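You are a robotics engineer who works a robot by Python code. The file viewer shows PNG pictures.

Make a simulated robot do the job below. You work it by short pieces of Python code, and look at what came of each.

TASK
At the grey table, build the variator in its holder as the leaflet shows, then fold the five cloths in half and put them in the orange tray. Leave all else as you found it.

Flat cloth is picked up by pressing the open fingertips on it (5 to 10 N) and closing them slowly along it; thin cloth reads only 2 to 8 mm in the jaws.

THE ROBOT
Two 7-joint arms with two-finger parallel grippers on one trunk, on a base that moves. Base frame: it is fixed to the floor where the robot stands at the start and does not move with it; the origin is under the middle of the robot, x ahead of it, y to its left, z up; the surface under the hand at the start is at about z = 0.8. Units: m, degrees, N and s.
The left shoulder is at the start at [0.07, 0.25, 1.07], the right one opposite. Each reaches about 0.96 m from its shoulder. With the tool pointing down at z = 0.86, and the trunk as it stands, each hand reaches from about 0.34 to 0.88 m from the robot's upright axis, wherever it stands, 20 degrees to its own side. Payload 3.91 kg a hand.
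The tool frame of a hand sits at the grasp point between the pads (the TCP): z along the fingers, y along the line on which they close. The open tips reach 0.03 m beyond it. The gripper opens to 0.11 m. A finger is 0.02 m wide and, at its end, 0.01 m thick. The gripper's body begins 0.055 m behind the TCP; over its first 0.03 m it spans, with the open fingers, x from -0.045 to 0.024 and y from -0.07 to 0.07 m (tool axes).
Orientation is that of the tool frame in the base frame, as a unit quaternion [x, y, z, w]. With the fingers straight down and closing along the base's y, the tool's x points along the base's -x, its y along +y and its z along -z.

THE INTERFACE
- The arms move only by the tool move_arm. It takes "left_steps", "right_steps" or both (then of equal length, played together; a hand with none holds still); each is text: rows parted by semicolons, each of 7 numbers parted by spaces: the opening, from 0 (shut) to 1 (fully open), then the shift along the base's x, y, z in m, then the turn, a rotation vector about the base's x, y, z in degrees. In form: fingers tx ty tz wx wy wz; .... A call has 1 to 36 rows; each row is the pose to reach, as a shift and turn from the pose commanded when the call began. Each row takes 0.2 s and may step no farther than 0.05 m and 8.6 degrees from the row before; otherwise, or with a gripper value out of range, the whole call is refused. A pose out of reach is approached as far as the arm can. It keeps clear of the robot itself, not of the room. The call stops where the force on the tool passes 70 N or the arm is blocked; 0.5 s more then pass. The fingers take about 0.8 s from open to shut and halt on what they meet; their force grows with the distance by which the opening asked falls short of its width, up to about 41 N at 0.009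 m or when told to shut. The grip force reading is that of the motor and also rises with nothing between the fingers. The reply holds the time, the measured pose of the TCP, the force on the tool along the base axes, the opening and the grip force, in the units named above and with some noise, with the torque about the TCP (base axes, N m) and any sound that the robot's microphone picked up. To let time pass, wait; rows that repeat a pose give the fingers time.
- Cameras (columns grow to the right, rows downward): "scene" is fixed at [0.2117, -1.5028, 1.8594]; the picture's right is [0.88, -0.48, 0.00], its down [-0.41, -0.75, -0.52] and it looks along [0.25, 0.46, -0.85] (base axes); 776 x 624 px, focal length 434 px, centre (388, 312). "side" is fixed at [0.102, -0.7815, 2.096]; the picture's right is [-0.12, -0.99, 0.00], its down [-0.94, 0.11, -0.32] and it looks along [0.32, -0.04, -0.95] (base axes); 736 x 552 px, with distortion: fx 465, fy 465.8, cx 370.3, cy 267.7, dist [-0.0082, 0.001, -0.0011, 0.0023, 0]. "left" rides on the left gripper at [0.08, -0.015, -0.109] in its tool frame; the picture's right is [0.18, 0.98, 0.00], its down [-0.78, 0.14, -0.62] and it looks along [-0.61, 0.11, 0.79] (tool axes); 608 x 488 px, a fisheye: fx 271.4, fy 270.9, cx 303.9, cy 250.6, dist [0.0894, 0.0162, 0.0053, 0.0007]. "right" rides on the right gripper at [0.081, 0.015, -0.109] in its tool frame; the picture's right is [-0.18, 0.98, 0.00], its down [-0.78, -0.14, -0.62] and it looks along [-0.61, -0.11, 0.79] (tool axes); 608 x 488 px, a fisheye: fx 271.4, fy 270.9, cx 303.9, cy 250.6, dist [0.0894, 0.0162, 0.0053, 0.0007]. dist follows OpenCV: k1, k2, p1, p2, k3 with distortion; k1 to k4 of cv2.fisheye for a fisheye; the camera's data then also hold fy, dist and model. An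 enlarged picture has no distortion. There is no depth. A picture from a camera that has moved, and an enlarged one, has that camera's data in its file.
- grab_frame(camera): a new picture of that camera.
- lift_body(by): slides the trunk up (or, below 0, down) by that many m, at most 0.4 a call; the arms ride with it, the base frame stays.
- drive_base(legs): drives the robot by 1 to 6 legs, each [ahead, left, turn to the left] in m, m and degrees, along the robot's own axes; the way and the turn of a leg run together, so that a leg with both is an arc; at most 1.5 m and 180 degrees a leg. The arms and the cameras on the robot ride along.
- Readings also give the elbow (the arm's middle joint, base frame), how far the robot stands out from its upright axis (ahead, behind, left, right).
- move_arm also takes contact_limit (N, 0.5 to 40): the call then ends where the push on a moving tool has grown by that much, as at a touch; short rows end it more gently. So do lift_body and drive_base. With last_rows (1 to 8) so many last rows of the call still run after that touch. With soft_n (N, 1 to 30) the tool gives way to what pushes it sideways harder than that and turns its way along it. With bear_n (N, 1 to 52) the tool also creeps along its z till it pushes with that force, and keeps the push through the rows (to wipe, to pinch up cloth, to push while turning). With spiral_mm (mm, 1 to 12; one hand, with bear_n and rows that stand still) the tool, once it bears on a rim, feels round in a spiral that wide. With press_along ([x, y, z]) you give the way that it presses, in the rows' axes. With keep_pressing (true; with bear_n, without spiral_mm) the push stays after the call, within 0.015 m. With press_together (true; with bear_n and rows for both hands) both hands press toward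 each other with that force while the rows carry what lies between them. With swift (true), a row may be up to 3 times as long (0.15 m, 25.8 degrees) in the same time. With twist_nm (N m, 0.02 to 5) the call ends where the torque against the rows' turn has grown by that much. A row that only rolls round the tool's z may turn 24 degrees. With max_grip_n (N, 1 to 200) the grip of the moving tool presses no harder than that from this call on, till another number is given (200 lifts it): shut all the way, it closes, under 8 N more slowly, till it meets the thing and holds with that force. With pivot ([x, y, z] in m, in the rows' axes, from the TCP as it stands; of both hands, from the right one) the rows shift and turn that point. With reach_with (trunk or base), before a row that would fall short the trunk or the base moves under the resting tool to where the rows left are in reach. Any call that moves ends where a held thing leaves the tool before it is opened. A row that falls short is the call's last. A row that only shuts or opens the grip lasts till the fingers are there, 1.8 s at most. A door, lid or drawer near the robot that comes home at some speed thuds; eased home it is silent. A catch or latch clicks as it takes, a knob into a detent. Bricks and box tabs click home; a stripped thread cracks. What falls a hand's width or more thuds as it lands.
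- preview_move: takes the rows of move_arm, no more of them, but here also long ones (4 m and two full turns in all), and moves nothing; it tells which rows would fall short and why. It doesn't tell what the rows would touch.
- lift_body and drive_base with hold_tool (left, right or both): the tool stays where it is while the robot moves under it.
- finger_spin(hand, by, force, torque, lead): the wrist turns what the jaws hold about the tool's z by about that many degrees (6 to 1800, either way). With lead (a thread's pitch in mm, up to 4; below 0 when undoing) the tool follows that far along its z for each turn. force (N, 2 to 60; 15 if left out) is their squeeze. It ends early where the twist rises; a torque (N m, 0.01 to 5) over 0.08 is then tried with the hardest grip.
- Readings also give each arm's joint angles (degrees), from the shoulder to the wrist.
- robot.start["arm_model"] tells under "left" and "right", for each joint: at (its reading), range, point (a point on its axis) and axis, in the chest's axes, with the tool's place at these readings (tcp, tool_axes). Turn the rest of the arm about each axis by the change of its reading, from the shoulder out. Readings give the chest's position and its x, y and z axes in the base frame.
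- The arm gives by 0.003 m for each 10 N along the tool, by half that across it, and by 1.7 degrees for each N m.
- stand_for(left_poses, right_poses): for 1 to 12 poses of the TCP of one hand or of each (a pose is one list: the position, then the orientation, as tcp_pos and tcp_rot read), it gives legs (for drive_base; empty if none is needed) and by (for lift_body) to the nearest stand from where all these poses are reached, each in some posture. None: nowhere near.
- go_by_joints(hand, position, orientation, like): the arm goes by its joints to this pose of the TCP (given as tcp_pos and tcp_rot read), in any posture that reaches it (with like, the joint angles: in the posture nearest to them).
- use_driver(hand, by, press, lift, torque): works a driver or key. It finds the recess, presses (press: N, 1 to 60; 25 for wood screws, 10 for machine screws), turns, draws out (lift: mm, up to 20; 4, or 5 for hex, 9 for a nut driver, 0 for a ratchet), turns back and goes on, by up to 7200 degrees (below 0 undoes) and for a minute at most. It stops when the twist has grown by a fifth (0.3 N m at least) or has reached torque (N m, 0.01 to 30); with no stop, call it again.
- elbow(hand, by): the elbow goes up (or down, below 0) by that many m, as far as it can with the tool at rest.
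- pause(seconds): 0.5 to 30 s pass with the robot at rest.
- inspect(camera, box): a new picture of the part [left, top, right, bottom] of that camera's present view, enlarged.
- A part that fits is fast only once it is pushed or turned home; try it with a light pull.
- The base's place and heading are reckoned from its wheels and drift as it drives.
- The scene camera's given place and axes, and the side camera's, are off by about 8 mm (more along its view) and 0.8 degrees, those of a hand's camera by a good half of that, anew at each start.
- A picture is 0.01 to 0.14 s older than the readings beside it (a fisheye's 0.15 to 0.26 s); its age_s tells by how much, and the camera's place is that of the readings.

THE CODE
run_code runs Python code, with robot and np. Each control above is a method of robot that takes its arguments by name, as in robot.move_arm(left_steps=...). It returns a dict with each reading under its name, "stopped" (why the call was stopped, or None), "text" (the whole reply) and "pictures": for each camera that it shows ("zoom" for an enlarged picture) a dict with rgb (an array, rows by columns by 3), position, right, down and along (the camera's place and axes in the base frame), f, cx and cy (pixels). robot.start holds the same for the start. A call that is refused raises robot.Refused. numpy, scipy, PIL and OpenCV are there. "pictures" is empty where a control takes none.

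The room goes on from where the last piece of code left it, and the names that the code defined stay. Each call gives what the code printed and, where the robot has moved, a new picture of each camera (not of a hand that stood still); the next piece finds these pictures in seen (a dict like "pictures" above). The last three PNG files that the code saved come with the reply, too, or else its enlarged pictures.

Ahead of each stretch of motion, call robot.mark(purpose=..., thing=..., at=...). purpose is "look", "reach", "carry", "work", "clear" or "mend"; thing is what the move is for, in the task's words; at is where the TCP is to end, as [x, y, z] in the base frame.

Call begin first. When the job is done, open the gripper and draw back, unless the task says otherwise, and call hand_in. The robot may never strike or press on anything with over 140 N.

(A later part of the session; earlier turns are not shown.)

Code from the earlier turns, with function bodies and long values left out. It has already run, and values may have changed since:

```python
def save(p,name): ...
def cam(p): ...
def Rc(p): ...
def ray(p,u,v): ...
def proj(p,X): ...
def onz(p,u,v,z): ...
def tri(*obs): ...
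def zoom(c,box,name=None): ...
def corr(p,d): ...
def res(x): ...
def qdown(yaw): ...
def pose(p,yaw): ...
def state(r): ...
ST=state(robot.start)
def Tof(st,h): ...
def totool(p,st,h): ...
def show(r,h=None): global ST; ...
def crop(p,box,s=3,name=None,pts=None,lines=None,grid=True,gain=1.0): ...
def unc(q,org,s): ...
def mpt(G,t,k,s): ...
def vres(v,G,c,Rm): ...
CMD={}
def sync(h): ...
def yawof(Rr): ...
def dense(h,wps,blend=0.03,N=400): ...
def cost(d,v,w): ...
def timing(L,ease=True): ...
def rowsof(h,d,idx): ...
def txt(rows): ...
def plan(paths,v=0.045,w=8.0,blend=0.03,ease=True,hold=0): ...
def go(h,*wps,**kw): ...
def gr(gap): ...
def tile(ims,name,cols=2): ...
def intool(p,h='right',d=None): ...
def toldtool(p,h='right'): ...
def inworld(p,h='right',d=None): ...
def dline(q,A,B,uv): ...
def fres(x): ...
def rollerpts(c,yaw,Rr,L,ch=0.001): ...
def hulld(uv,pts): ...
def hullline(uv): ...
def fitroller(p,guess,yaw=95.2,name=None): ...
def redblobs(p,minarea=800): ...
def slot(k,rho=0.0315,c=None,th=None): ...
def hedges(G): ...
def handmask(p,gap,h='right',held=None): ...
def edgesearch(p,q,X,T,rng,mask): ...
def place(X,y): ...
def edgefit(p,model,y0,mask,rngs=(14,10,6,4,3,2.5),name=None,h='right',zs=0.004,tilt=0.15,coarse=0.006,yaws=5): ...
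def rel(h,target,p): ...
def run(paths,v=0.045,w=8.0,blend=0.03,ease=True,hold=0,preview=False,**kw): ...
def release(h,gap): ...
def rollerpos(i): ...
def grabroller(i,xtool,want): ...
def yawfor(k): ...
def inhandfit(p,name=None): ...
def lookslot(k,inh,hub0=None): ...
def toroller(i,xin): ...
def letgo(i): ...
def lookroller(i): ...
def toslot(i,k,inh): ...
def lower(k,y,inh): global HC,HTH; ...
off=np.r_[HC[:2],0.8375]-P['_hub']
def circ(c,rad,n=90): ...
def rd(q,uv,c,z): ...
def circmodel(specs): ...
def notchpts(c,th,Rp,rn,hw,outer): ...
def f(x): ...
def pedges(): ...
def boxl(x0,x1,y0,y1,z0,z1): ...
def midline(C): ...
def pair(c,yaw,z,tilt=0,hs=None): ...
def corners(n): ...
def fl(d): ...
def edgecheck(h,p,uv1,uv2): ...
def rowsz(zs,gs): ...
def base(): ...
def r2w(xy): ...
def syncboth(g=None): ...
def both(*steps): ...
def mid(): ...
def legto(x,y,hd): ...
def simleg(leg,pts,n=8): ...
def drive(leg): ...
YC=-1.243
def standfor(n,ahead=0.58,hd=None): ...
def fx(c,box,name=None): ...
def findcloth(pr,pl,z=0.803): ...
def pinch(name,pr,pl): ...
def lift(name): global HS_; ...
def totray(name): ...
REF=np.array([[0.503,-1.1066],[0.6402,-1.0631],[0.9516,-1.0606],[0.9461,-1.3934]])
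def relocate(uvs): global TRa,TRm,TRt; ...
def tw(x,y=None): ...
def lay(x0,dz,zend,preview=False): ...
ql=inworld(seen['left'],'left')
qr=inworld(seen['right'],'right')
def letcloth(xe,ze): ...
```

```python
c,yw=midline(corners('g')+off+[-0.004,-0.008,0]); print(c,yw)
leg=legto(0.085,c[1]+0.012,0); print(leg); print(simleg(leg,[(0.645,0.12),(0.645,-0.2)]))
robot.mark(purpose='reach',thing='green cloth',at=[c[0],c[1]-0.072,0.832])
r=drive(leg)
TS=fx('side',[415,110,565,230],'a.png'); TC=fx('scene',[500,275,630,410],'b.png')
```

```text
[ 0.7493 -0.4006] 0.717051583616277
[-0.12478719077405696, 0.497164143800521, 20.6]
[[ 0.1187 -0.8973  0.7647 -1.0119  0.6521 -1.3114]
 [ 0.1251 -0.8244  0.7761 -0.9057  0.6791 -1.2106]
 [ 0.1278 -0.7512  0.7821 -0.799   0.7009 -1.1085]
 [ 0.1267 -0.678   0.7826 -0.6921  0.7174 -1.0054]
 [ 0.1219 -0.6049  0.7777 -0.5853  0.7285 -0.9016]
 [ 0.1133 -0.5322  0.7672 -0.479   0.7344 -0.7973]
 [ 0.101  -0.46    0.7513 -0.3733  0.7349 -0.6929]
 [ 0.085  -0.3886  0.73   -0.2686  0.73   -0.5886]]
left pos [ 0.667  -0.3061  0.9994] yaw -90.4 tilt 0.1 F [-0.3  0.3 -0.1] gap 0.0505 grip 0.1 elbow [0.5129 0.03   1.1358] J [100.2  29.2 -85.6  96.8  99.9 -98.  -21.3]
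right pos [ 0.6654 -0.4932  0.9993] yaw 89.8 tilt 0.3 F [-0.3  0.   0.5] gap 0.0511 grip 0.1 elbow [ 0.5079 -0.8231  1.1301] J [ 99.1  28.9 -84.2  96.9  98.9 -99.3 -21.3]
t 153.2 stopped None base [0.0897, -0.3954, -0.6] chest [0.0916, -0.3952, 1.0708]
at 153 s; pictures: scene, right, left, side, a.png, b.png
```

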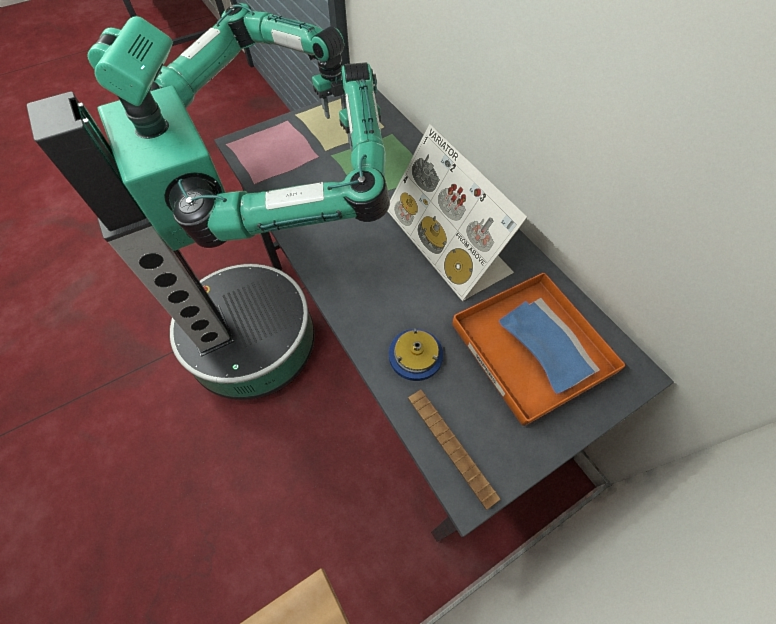

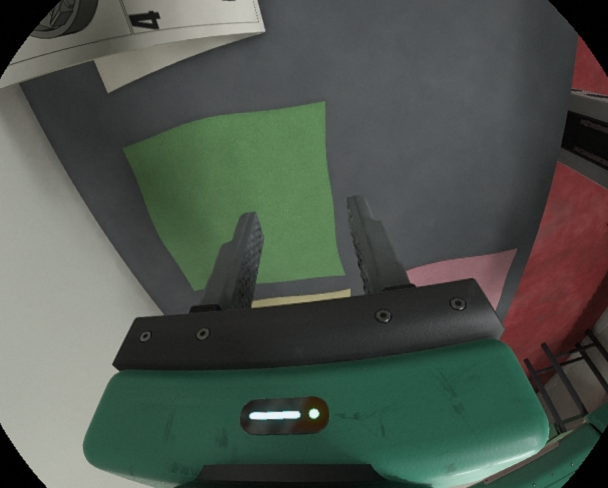

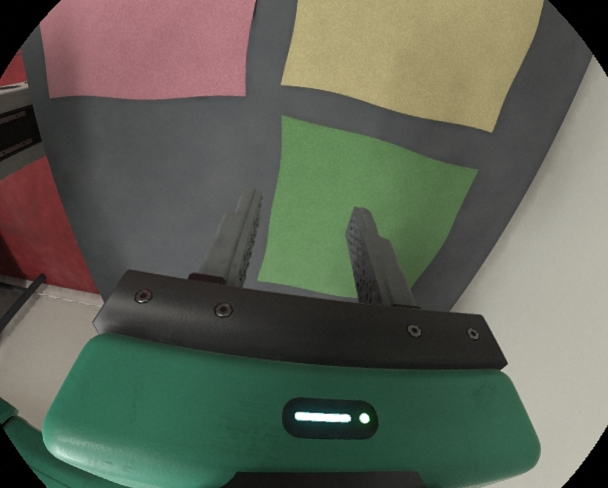

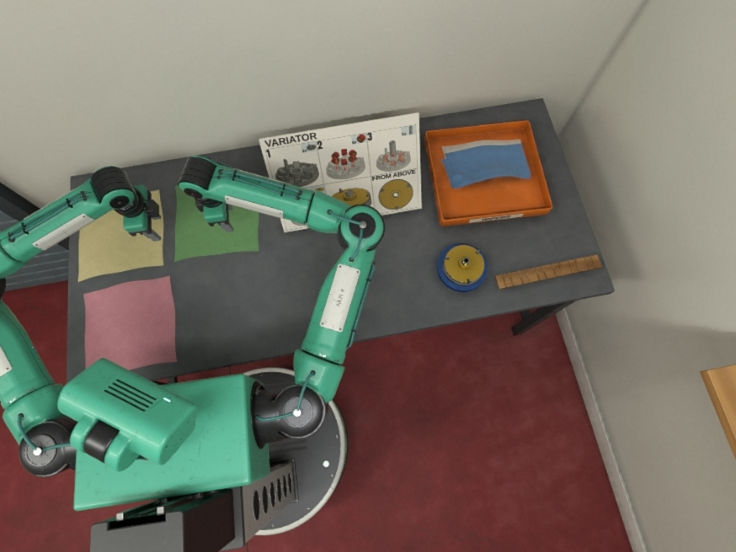

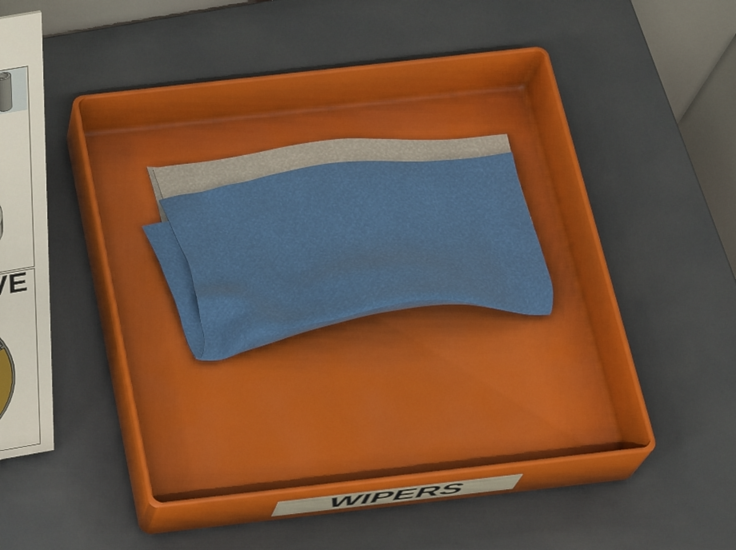

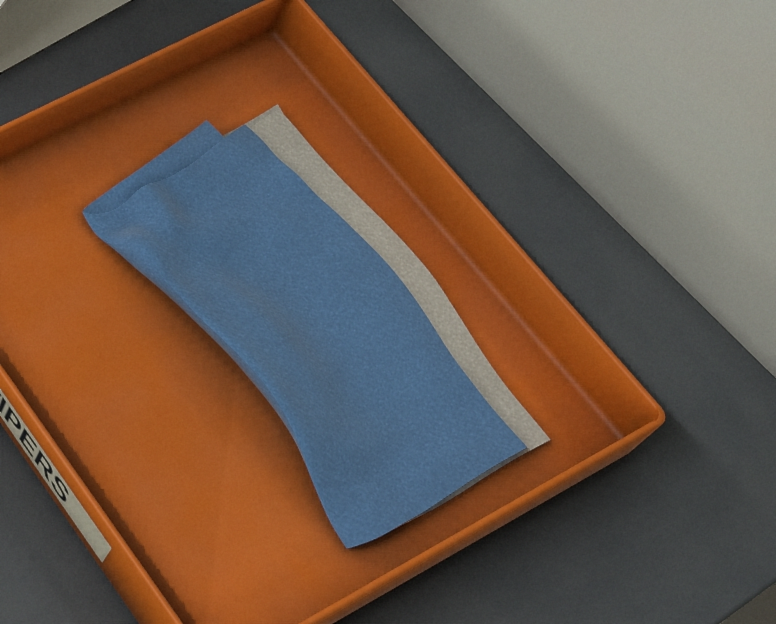

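```python
for n,a,b in[('lower L',(142,226),(207,121)),('upper L',(160,199),(246,125)),('upper R',(511,152),(527,450)),('fold R',(552,314),(347,548)),('fold L',(204,360),(83,211))]: print(n,tri((TS,*a),(TC,*b)))
def curveh(sa,sb):
    B=np.array(sb,float); B=np.c_[np.interp(np.linspace(0,len(B)-1,400),range(len(B)),B[:,0]),np.interp(np.linspace(0,len(B)-1,400),range(len(B)),B[:,1])]
    for a in sa:
        best=min((tri((TS,*a),(TC,*b)) for b in B),key=lambda t:t[1]); print(best)
curveh([(300,330),(370,310),(440,303),(500,309)],[(95,232),(150,280),(210,332),(260,385),(290,430),(312,480),(340,540)])
C=findcloth([(122,149),(325,101)],[(281,115),(478,170)]); print('drift',(C-corners('g')).mean(0))
qr=inworld(seen['right'],'right'); print('leaflet foot',onz(qr,265,32,0.801),onz(qr,108,93,0.801))
o,d=ray(qr,20,83); print('edge ray',[ (o+d*t).round(4) for t in (0.15,0.17,0.19,0.21)])
```

```text
lower L (array([ 0.8689, -1.0978,  0.807 ]), np.float64(6.026331292015449e-05))
upper L (array([ 0.8862, -1.1129,  0.8107]), np.float64(1.9956362765048398e-05))
upper R (array([ 0.8924, -1.3608,  0.8117]), np.float64(0.0004627798762759342))
fold R (array([ 0.7646, -1.3595,  0.8126]), np.float64(3.574827142889421e-05))
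fold L (array([ 0.757 , -1.1189,  0.8177]), np.float64(0.0006246579304953568))
(array([ 0.9259, -1.2813,  0.5214]), np.float64(1.184184145898336e-05))
(array([ 0.8242, -1.2663,  0.7341]), np.float64(1.768476482749196e-07))
(array([ 0.7684, -1.2761,  0.8382]), np.float64(3.7011810995332657e-06))
(array([ 0.6833, -1.2527,  0.9831]), np.float64(1.400849756161351e-05))
[[ 0.6353 -0.2844]
 [ 0.8837 -0.2938]
 [ 0.8844 -0.5384]
 [ 0.6351 -0.5339]] [0.2494 0.2486 0.2447 0.2493]
drift [ 0.0046 -0.0262 -0.001 ]
leaflet foot [ 0.6817 -0.6128  0.801 ] [ 0.8719 -0.6053  0.801 ]
edge ray [array([ 0.7602, -0.6038,  1.0088]), array([ 0.7748, -0.6076,  0.9958]), array([ 0.7895, -0.6115,  0.9828]), array([ 0.8042, -0.6153,  0.9697])]
at 153 s; pictures: none, as the robot has not moved
```

```python
c,yw=midline(C); u=np.array([-np.sin(np.radians(yw)),np.cos(np.radians(yw))]); print(c,yw)
HS_=0.0835; SH=0.0125; cg=c+SH*u
paths=both((cg-[0.02,0],yw,0.92,0,gr(0.05)),(cg,yw,0.875,0,gr(0.05)),(cg,yw,0.842,0,gr(0.05)))
run(paths,v=0.035,blend=[0.03,0.015],preview=True)
r=run(paths,v=0.035,blend=[0.03,0.015],hold=2)
zoom('scene',[350,120,450,220],'a.png');
```

```text
[ 0.7596 -0.4126] 0.060717997912722824
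7 rows; every row is in reach
left pos [ 0.7594 -0.3153  0.8424] yaw -89.8 tilt 0.2 F [-0.1  0.2 -0.1] gap 0.0505 grip 0.1 elbow [ 0.5381 -0.015   1.0579] J [ 87.3  22.2 -91.8  78.7  88.2 -86.5 -32.8]
right pos [ 0.7595 -0.4825  0.8422] yaw 90.3 tilt 0.1 F [-0.2  0.1  0.3] gap 0.0511 grip 0.1 elbow [ 0.532  -0.7771  1.0557] J [ 87.   21.8 -91.4  78.2  87.6 -87.  -34.2]
t 155.5 stopped None base [0.0897, -0.3955, -0.6] chest [0.0919, -0.3937, 1.0757]
    ["left joints allow a turn about the tool's z of: [130.0, -200.0]", "right joints allow a turn about the tool's z of: [210.0, -130.0]"]
at 156 s; pictures: scene, right, left, side, a.png
```

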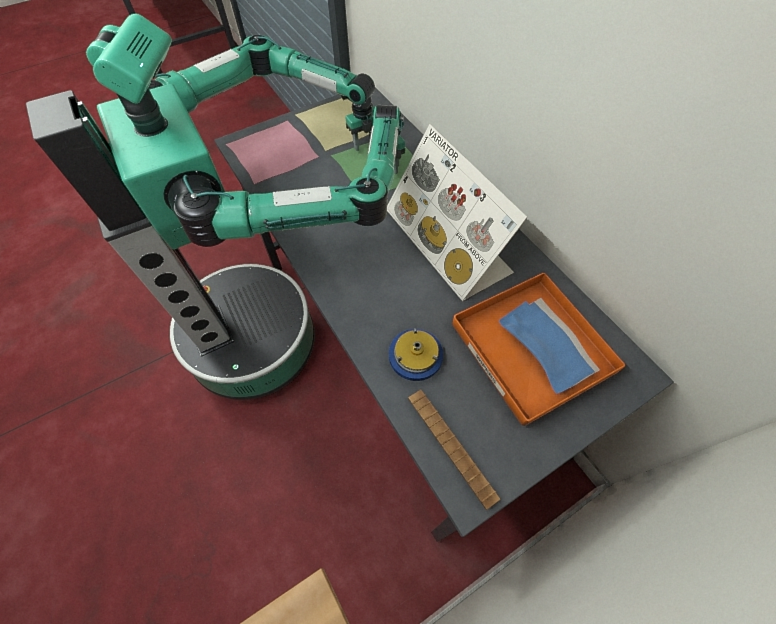

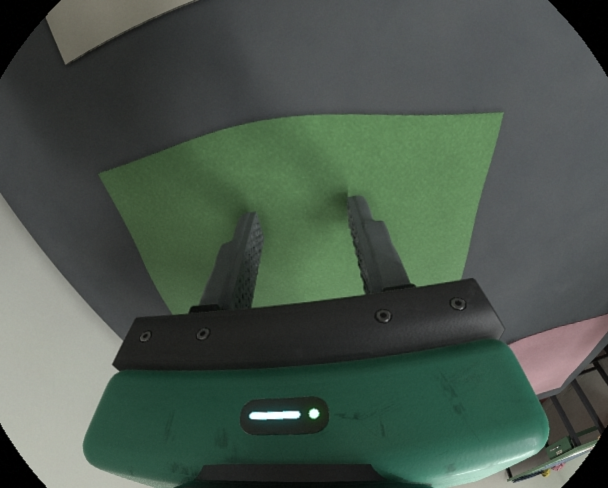

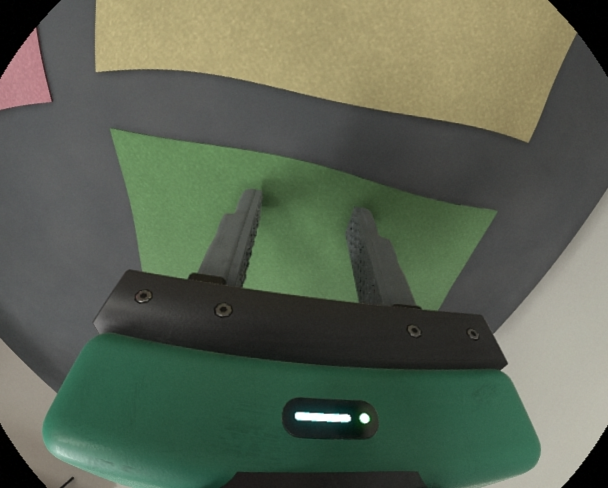

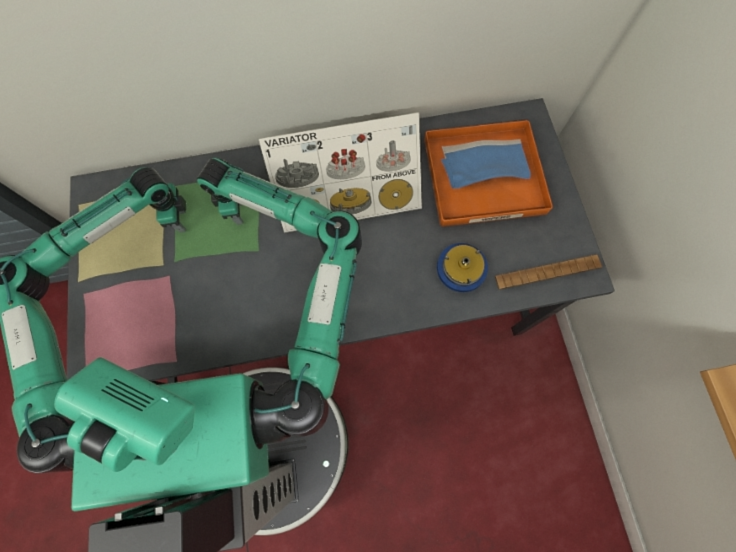

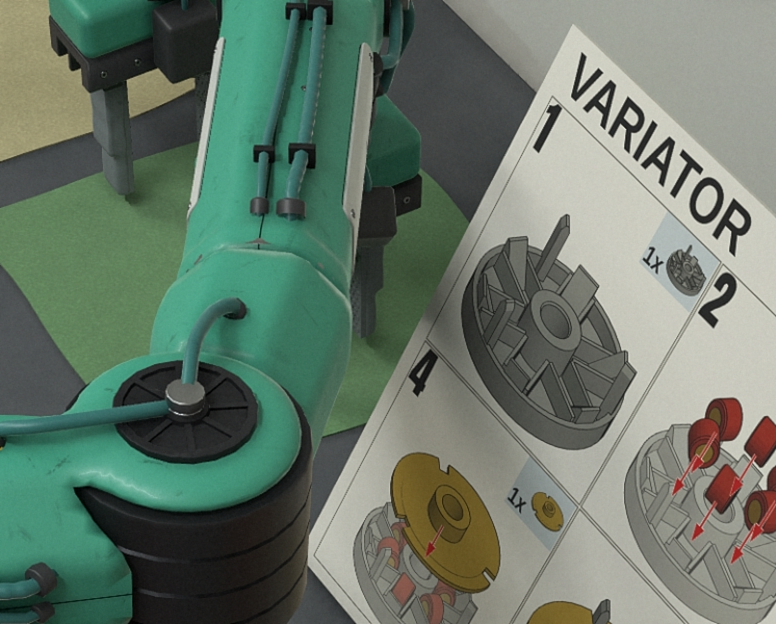

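```python
def pinch(name,pr,pl):
    mr=edgecheck('right',seen['right'],*pr); ml=edgecheck('left',seen['left'],*pl)
    u=(ml-mr)[:2]; u/=np.linalg.norm(u); n=np.array([u[1],-u[0],0]); g=gr(0.05); out={}
    for h,m_ in(('left',ml),('right',mr)):
        d=n*((m_-CMD[h][0])@n); dz=-(CMD[h][0][2]-0.8355); print(h,'shift',d,dz)
        out[h+'_steps']=txt([[g,d[0],d[1],dz*0.55,0,0,0]]+[[g,d[0],d[1],dz,0,0,0]]*4)
    robot.mark(purpose='work',thing=name,at=[*CMD['right'][0][:2],0.832])
    r=robot.move_arm(**out,bear_n=6.5); show(r)
    if min(r['left_wrist_force'][2],r['right_wrist_force'][2])<4.5: print('not pressing yet'); return r
    gs=list(np.linspace(g,0,9)[1:])
    r=robot.move_arm(left_steps=rowsz([0]*8,gs),right_steps=rowsz([0]*8,gs),bear_n=6.5); show(r); syncboth(0.0)
    zoom('right',[110,90,510,300],'a.png'); zoom('left',[100,110,510,300],'b.png')
    return r
r=pinch('green cloth',[(99,174),(503,113)],[(110,128),(497,211)])
```

```text
right z 0.8015 [ 0.8847 -0.5356  0.8015] [ 0.6348 -0.5297  0.8015] middle in tool [ 0.0501 -0.0002  0.041 ]
left z 0.8018 [ 0.6367 -0.2824  0.8018] [ 0.8866 -0.2907  0.8018] middle in tool [0.0282 0.003  0.0404]
left shift [ 0.002 -0.     0.   ] -0.006900000000000017
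right shift [ 0.0006 -0.      0.    ] -0.006699999999999928
left pos [ 0.7613 -0.3152  0.8319] yaw -89.8 tilt 0.2 F [1.  2.4 8.2] gap 0.0505 grip 0.2 elbow [ 0.538  -0.0181  1.051 ] J [ 86.4  21.8 -92.1  77.7  87.3 -85.7 -33.2]
right pos [ 0.759  -0.482   0.8311] yaw 90.3 tilt 0.1 F [-1.5 -1.5  8.6] gap 0.0486 grip 2.3 elbow [ 0.5321 -0.7759  1.0489] J [ 86.   21.5 -91.6  77.6  86.9 -86.3 -34.6]
t 156.7 stopped None base [0.0897, -0.3955, -0.6] chest [0.0906, -0.3937, 1.076]
    ["left joints allow a turn about the tool's z of: [130.0, -200.0]", "right joints allow a turn about the tool's z of: [210.0, -130.0]"]
left pos [ 0.7607 -0.3164  0.8318] yaw -89.8 tilt 0.2 F [-2.2 -1.5  6.6] gap 0.0027 grip 9.6 elbow [ 0.5379 -0.0179  1.0501] J [ 86.2  21.8 -91.7  77.9  87.1 -85.9 -33. ]
right pos [ 0.7587 -0.4813  0.8313] yaw 90.6 tilt 0.2 F [-1.4  2.6  6.2] gap 0.0023 grip 13.5 elbow [ 0.5322 -0.7771  1.048 ] J [ 85.8  21.7 -91.3  78.   86.5 -86.1 -34.6]
t 164.7 stopped None base [0.0897, -0.3955, -0.6] chest [0.0906, -0.3938, 1.0758]
    ["left joints allow a turn about the tool's z of: [130.0, -200.0]", "right joints allow a turn about the tool's z of: [210.0, -130.0]"]
at 165 s; pictures: scene, right, left, side, a.png, b.png
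```

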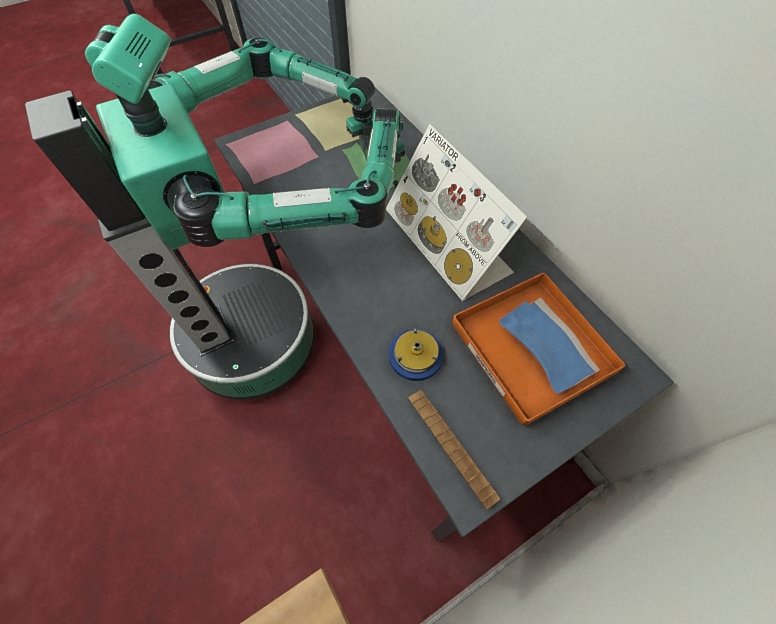

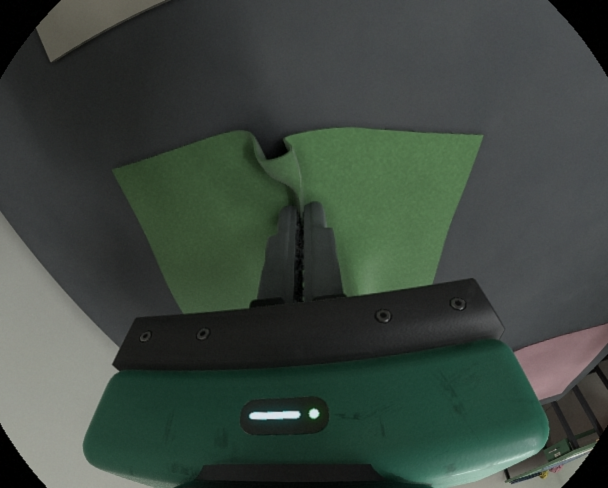

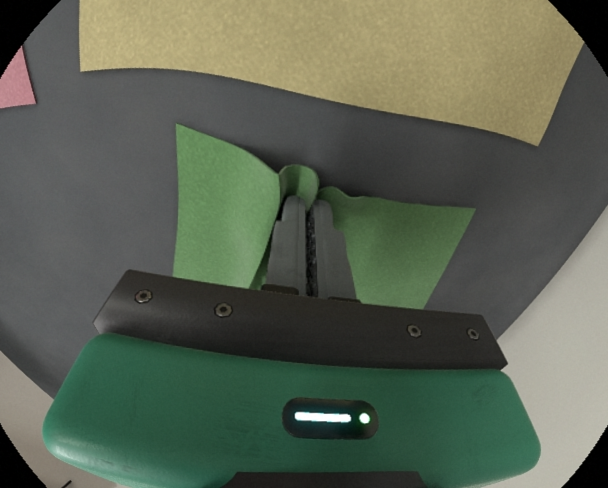

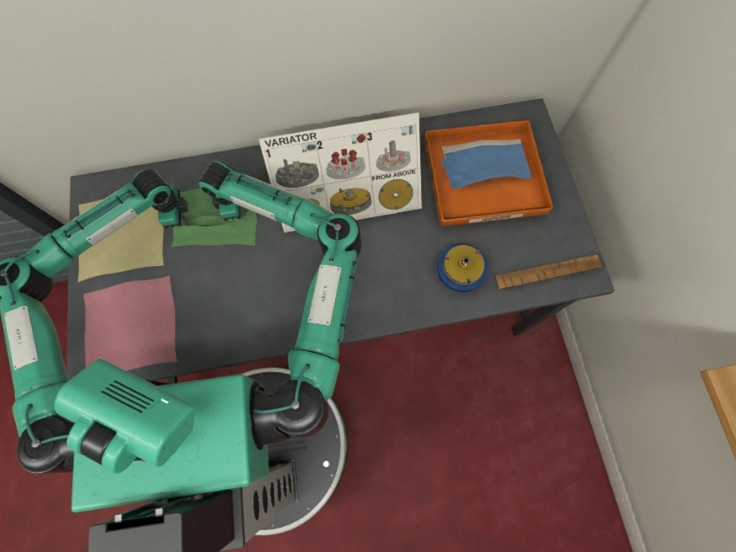

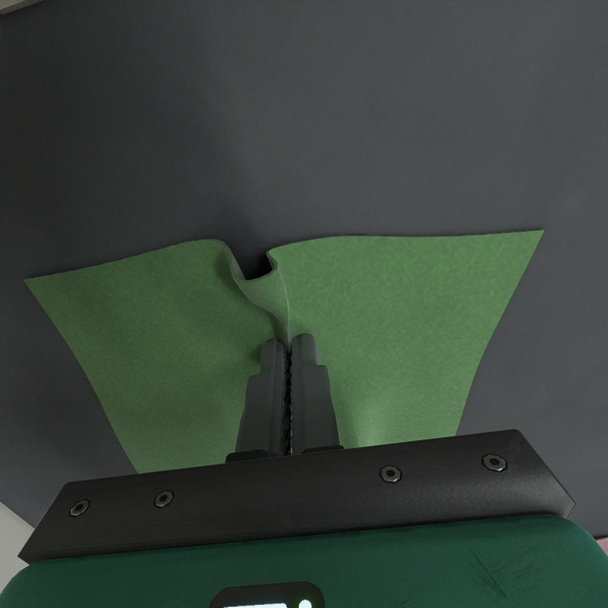

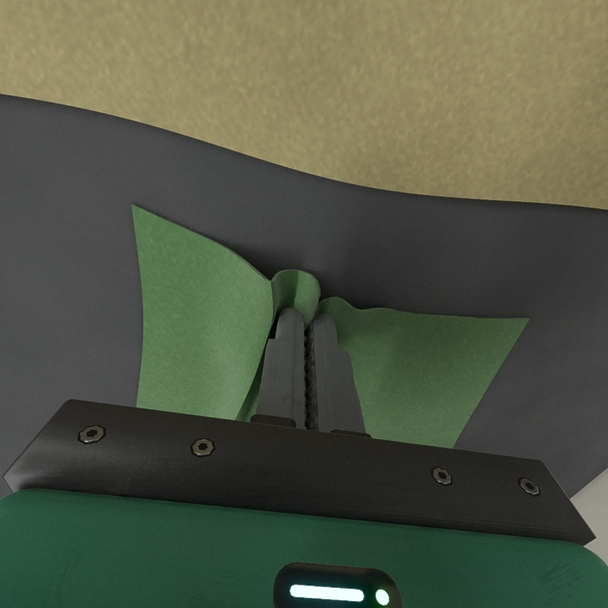

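```python
zoom('left',[235,140,385,300],'a.png'); q=fx('side',[160,170,275,265],'b.png'); zoom('scene',[325,120,425,210],'c.png')
for h,uvs in(('left',[(176,123),(476,208)]),('right',[(112,170),(483,135)])):
    p=seen[h]; q=inworld(p,h); t,Rt=toldtool(p,h)
    print(h,[(Rt.T@(onz(q,*uv,0.803)-t))[:2] for uv in uvs])
print(ST['left_torque'],ST['right_torque'],ST['left_tcp_rot'],ST['right_tcp_rot'])
```

```text
left [array([ 0.0415, -0.0737]), array([0.0262, 0.1006])]
right [array([ 0.0556, -0.1032]), array([0.0383, 0.104 ])]
[-0.06  0.05  0.08] [-0.02 -0.04  0.03] [0.706 0.708 0.    0.002] [ 0.711 -0.703  0.    -0.002]
at 165 s; pictures: a.png, b.png, c.png
```

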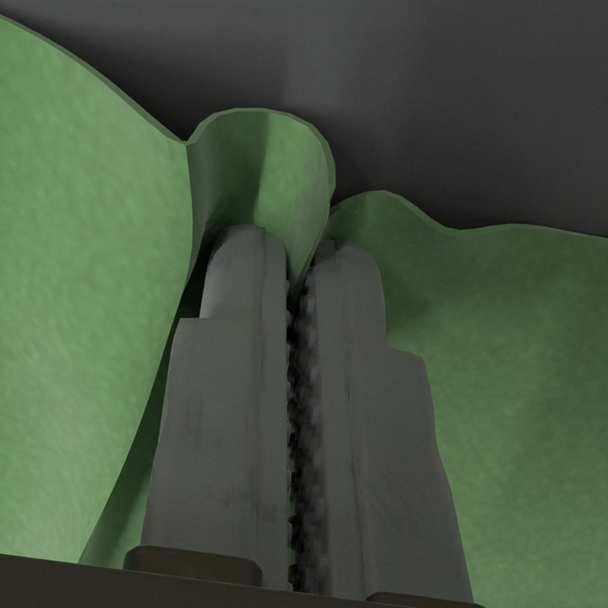

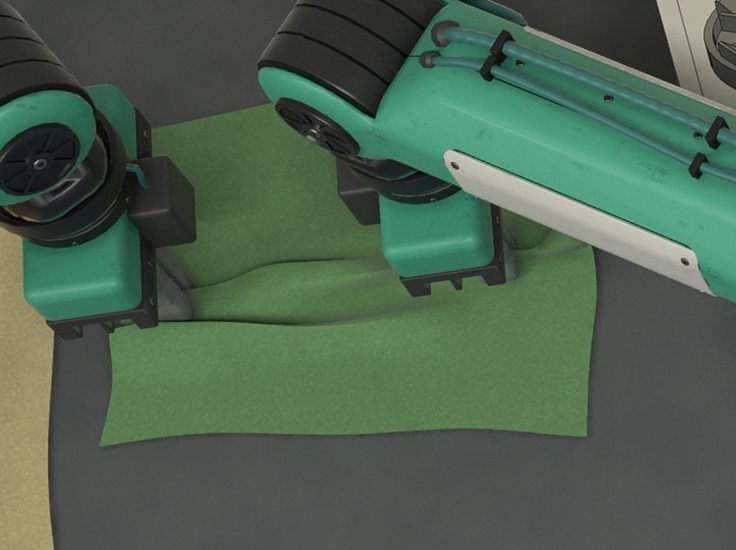

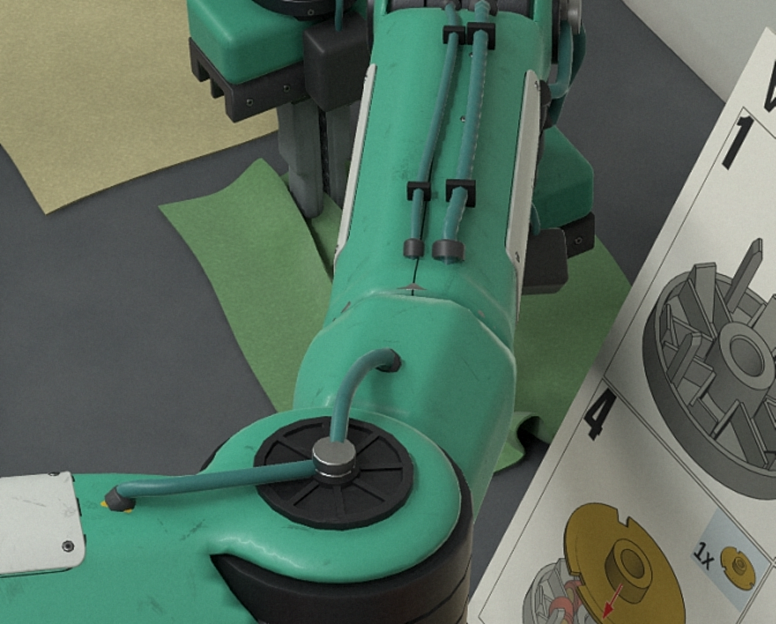

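```python
def lift(name,slack=0.0008):
    global HS_
    syncboth(0.0); m,yw=mid(); HS_=np.linalg.norm(CMD['left'][0]-CMD['right'][0])/2-slack; cc=r2w([0.59,0])
    robot.mark(purpose='work',thing=name,at=[cc[0],cc[1]-0.095,1.05])
    r=run(both((m,yw,0.99,0,0),(cc,base()[1],1.05,0,0)),v=0.028,blend=0.04,hold=1)
    zoom('right',[220,60,400,240],'a.png'); zoom('left',[220,60,400,240],'b.png')
    return r
r=lift('green cloth',0.0015)
zoom('side',[130,170,280,280],'c.png');
```

```text
left pos [ 0.6814 -0.3201  1.047 ] yaw -90.4 tilt 0.3 F [ 0.   0.2 -0.2] gap 0.0027 grip 9.6 elbow [0.5218 0.0061 1.1571] J [ 102.2   25.3  -82.5   90.5  101.4 -102.5  -22.7]
right pos [ 0.6794 -0.4835  1.0468] yaw 89.4 tilt 0.3 F [-0.1  0.7  0. ] gap 0.0023 grip 12.7 elbow [ 0.5131 -0.8051  1.1551] J [ 101.9   26.1  -82.1   91.2  100.9 -102.8  -22.8]
t 167.4 stopped None base [0.0897, -0.3955, -0.6] chest [0.0919, -0.3938, 1.0758]
    ["left joints allow a turn about the tool's z of: [150.0, -200.0]", "right joints allow a turn about the tool's z of: [200.0, -150.0]"]
at 169 s; pictures: scene, right, left, side, a.png, b.png, c.png
```

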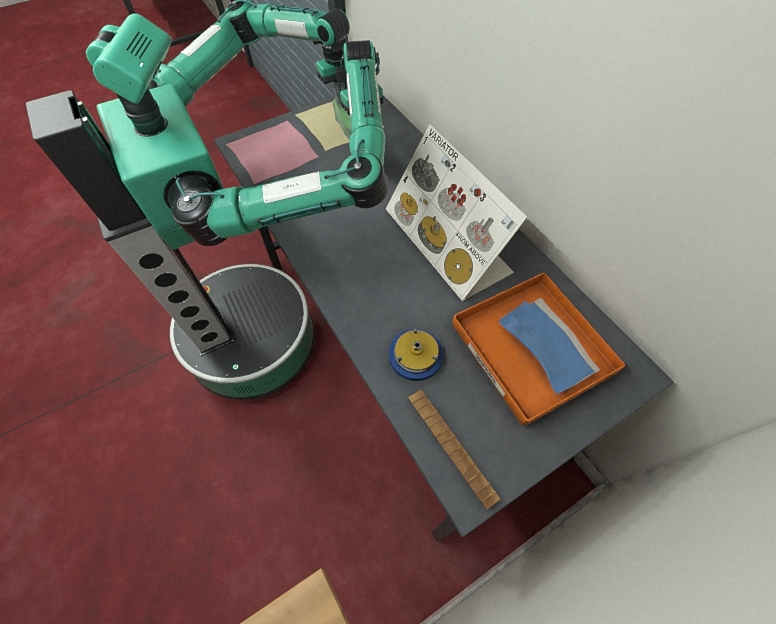

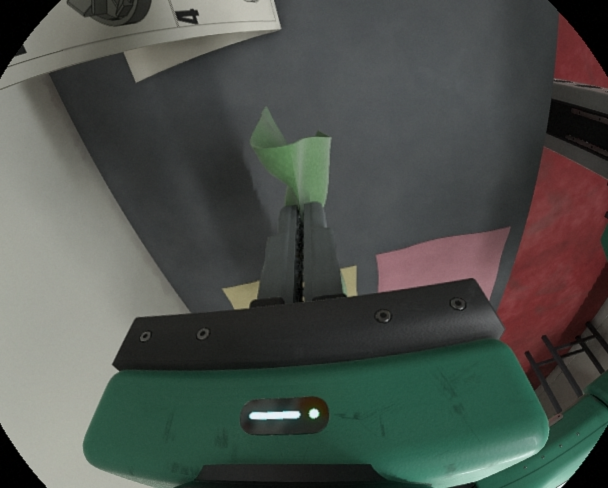

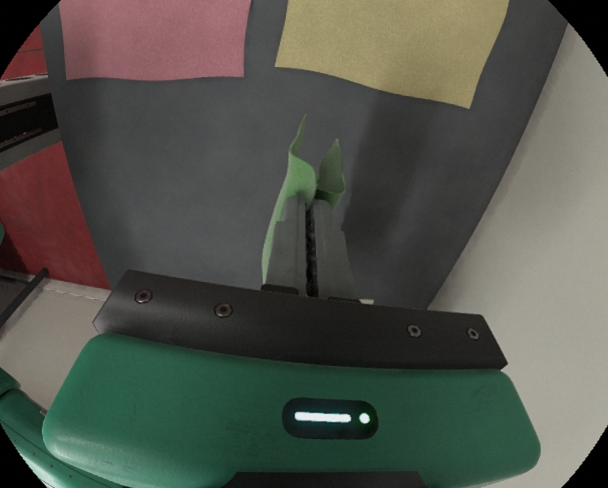

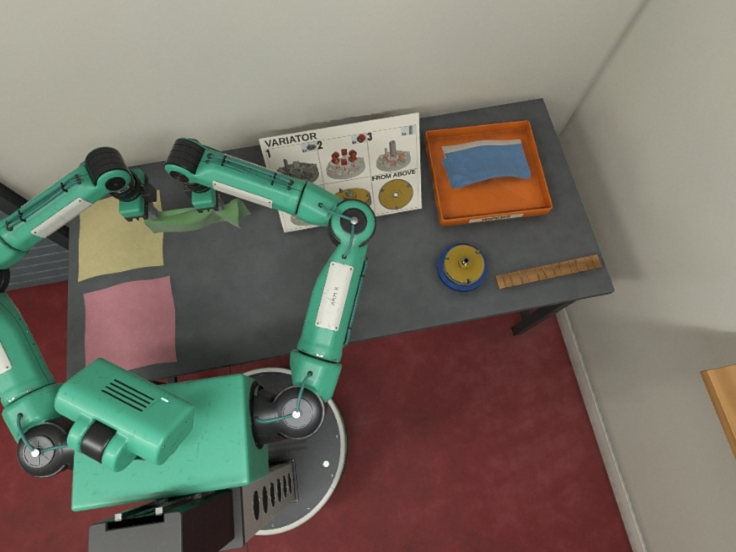

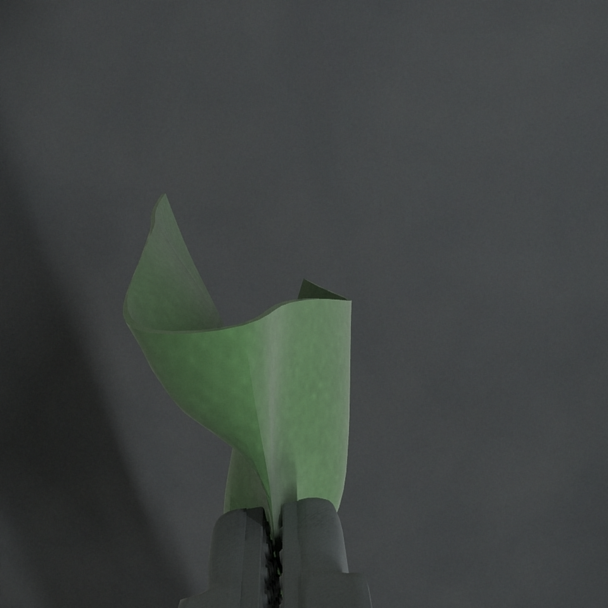

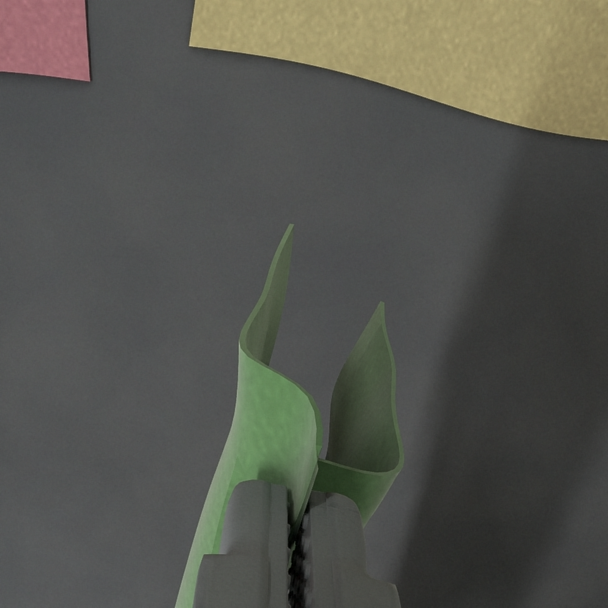

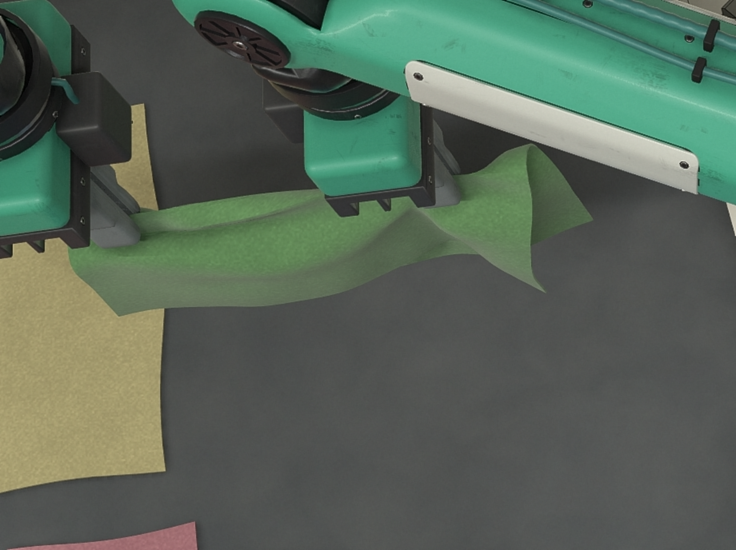

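```python
GR=inworld(zoom('right',[220,60,400,240]),'right'); GL=inworld(zoom('left',[220,60,400,240]),'left')
GS=fx('side',[130,170,280,280]); dr=np.array([0.0046,-0.0235,-0.001]); GS['position']=GS['position']+dr
print('near right',tri((GR,304,280),(GS,546,293))); print('far right',tri((GR,164,194),(GS,592,220))); print('near left',tri((GL,292,225),(GS,119,316)))
print('near right kink',tri((GR,351,300),(GS,532,270)),'far left at z .91',onz(GL,381,302,0.912),onz(GL,381,302,0.92))
print(CMD['left'][0],CMD['right'][0])
zoom('right',[245,95,345,195],'a.png'); zoom('side',[195,185,260,240],'b.png'); zoom('left',[240,140,370,300],'c.png');
```

```text
near right (array([ 0.6676, -0.5079,  0.9003]), np.float64(0.0017431491058359334))
far right (array([ 0.701 , -0.5399,  0.9177]), np.float64(0.0016357522602930624))
near left (array([ 0.6726, -0.2797,  0.9242]), np.float64(0.0015935687268030653))
near right kink (array([ 0.6563, -0.5144,  0.9558]), np.float64(0.0018955822112597866)) far left at z .91 [ 0.7036 -0.298   0.912 ] [ 0.7024 -0.2962  0.92  ]
[ 0.6814 -0.3201  1.047 ] [ 0.6794 -0.4835  1.0468]
at 169 s; pictures: a.png, b.png, c.png
```

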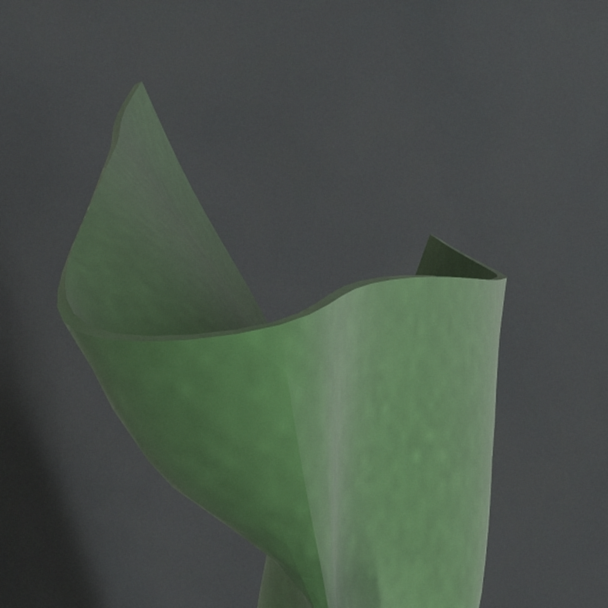

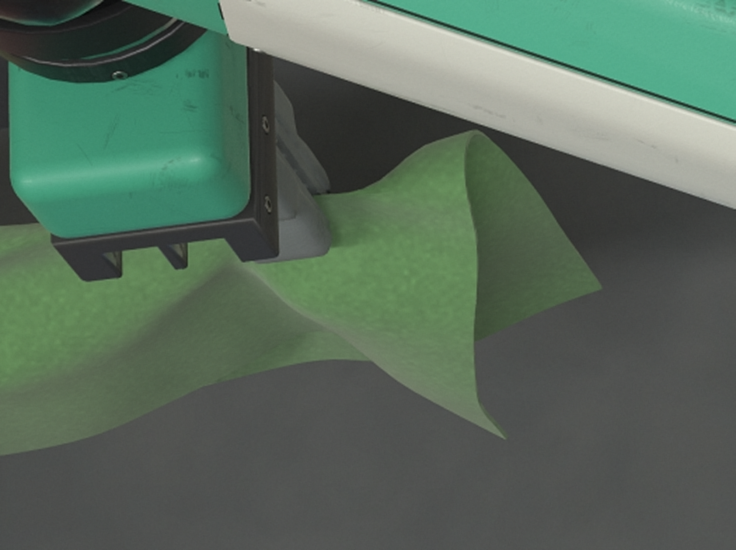

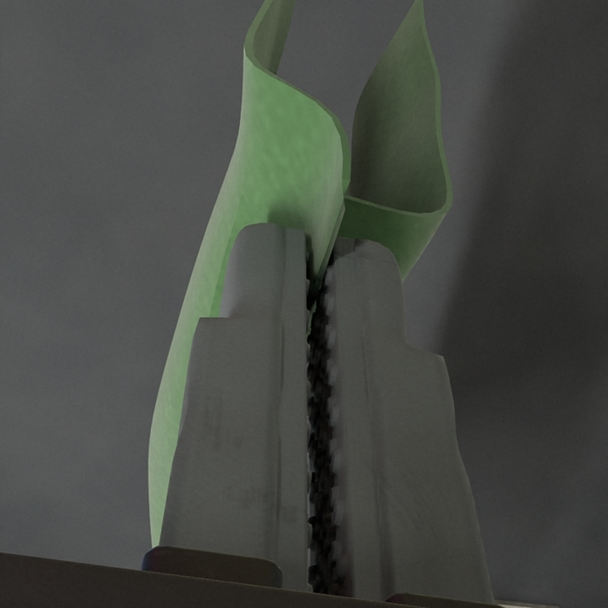

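```python
robot.mark(purpose='mend',thing='green cloth',at=list(CMD['right'][0]))
ys=[0.002,0.005,0.005,0.002,-0.001,-0.002,-0.002,-0.002]
r=robot.move_arm(left_steps=txt([[0,0,-y_,0,0,0,0] for y_ in ys]),right_steps=txt([[0,0,y_,0,0,0,0] for y_ in ys]),max_grip_n=2); show(r); syncboth(0.0)
zoom('right',[220,60,400,240],'a.png'); zoom('left',[220,60,400,240],'b.png'); zoom('side',[130,170,280,280],'c.png');
```

```text
left pos [ 0.6809 -0.3186  1.0472] yaw -90.4 tilt 0.5 F [-0.4 -1.7  0. ] gap 0.0029 grip 4.3 elbow [0.521  0.0068 1.156 ] J [ 102.    25.6  -82.3   90.6  101.4 -102.7  -22.9]
right pos [ 0.679  -0.4849  1.047 ] yaw 89.4 tilt 0.4 F [-0.2  2.5 -0.1] gap 0.0025 grip 4.4 elbow [ 0.5121 -0.8061  1.1542] J [ 101.9   26.2  -82.    91.4  100.7 -103.   -22.8]
t 170.9 stopped None base [0.0897, -0.3955, -0.6] chest [0.0918, -0.3938, 1.0758]
    ["left joints allow a turn about the tool's z of: [150.0, -200.0]", "right joints allow a turn about the tool's z of: [200.0, -150.0]"]
at 171 s; pictures: scene, side, a.png, b.png, c.png
```

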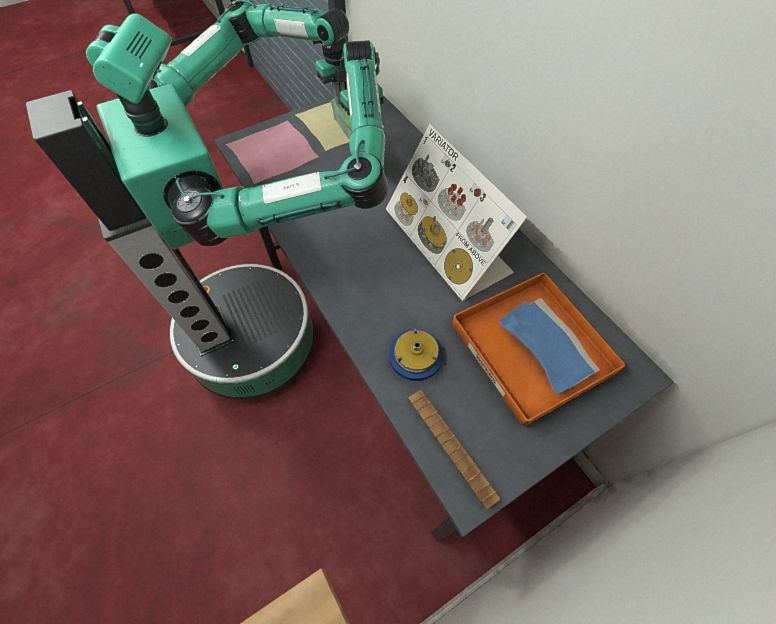

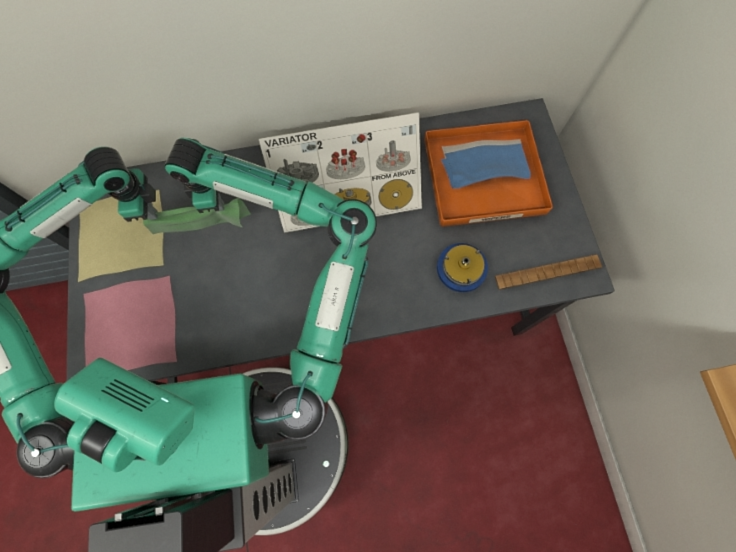

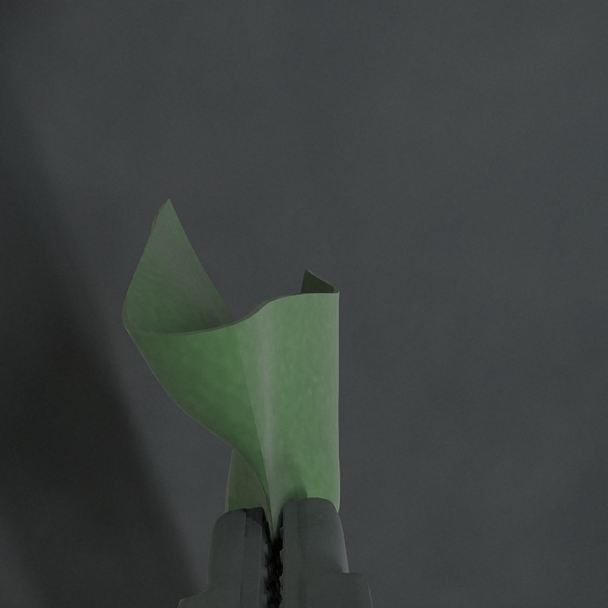

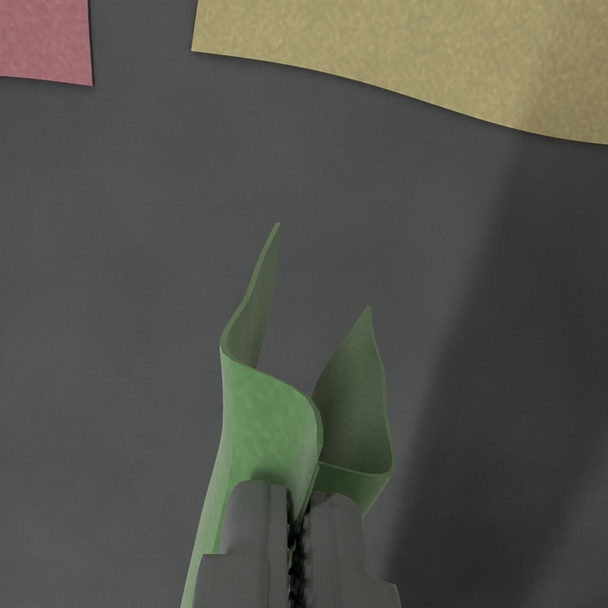

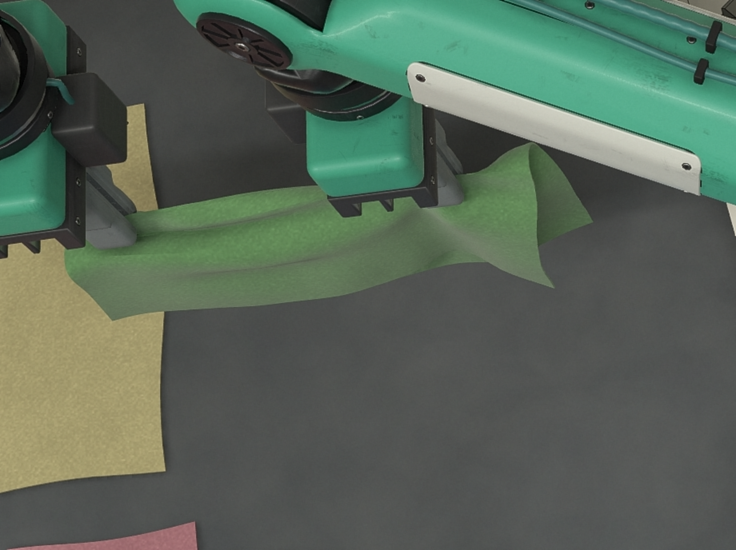

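```python
r=robot.move_arm(left_steps='0 0 -0.0007 0 0 0 0',right_steps='0 0 0.0007 0 0 0 0',max_grip_n=200); show(r); syncboth(0.0)
HS_=np.linalg.norm(CMD['left'][0]-CMD['right'][0])/2; print(HS_)
leg=legto(0.132,-0.922,-18.5); print(leg); print(simleg(leg,[(0.615,0.125),(0.43,-0.415)]))
robot.mark(purpose='carry',thing='green cloth',at=[0.78,-1.33,0.855])
r=drive(leg)
zoom('side',[395,130,525,230],'a.png');
```

```text
left pos [ 0.6806 -0.3183  1.0465] yaw -90.4 tilt 0.5 F [ 0.  -1.4 -0.3] gap 0.0023 grip 41.0 elbow [0.521  0.0082 1.1549] J [ 101.9   25.7  -82.2   90.7  101.4 -102.6  -22.8]
right pos [ 0.6795 -0.4841  1.047 ] yaw 89.4 tilt 0.4 F [-0.3  2.2 -0.1] gap 0.0021 grip 41.0 elbow [ 0.5129 -0.8061  1.154 ] J [ 101.8   26.1  -82.    91.2  100.7 -102.9  -22.8]
t 172.7 stopped None base [0.0897, -0.3955, -0.6] chest [0.0918, -0.3938, 1.0758]
    ["left joints allow a turn about the tool's z of: [150.0, -200.0]", "right joints allow a turn about the tool's z of: [200.0, -150.0]"]
0.08290220141829767
[0.12959083406268324, -0.5142743054476163, -17.9]
[[ 0.0897 -0.3955  0.706  -0.2769  0.5153 -0.815 ]
 [ 0.1058 -0.4695  0.7267 -0.3786  0.5123 -0.9076]
 [ 0.1186 -0.5442  0.743  -0.4811  0.5051 -1.    ]
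 [ 0.128  -0.6194  0.7546 -0.5841  0.4938 -1.0919]
 [ 0.1341 -0.6949  0.7616 -0.6877  0.4784 -1.1833]
 [ 0.1368 -0.7706  0.764  -0.7914  0.459  -1.2739]
 [ 0.1361 -0.8464  0.7617 -0.8951  0.4355 -1.3635]
 [ 0.132  -0.922   0.7549 -0.9986  0.4081 -1.452 ]]
left pos [ 0.7167 -1.0324  1.0469] yaw -108.1 tilt 0.4 F [-0.6 -1.7 -0.1] gap 0.0023 grip 41.0 elbow [ 0.6641 -0.673   1.156 ] J [ 102.    25.6  -82.3   90.8  101.2 -102.6  -22.7]
right pos [ 0.6649 -1.1903  1.047 ] yaw 71.7 tilt 0.3 F [0.6 2.5 0. ] gap 0.0021 grip 41.7 elbow [ 0.408  -1.4451  1.154 ] J [ 101.8   26.1  -82.    91.2  100.7 -102.9  -22.9]
t 176.2 stopped None base [0.1295, -0.9236, -18.1] chest [0.1323, -0.9251, 1.0757]
at 176 s; pictures: scene, right, left, side, a.png
```

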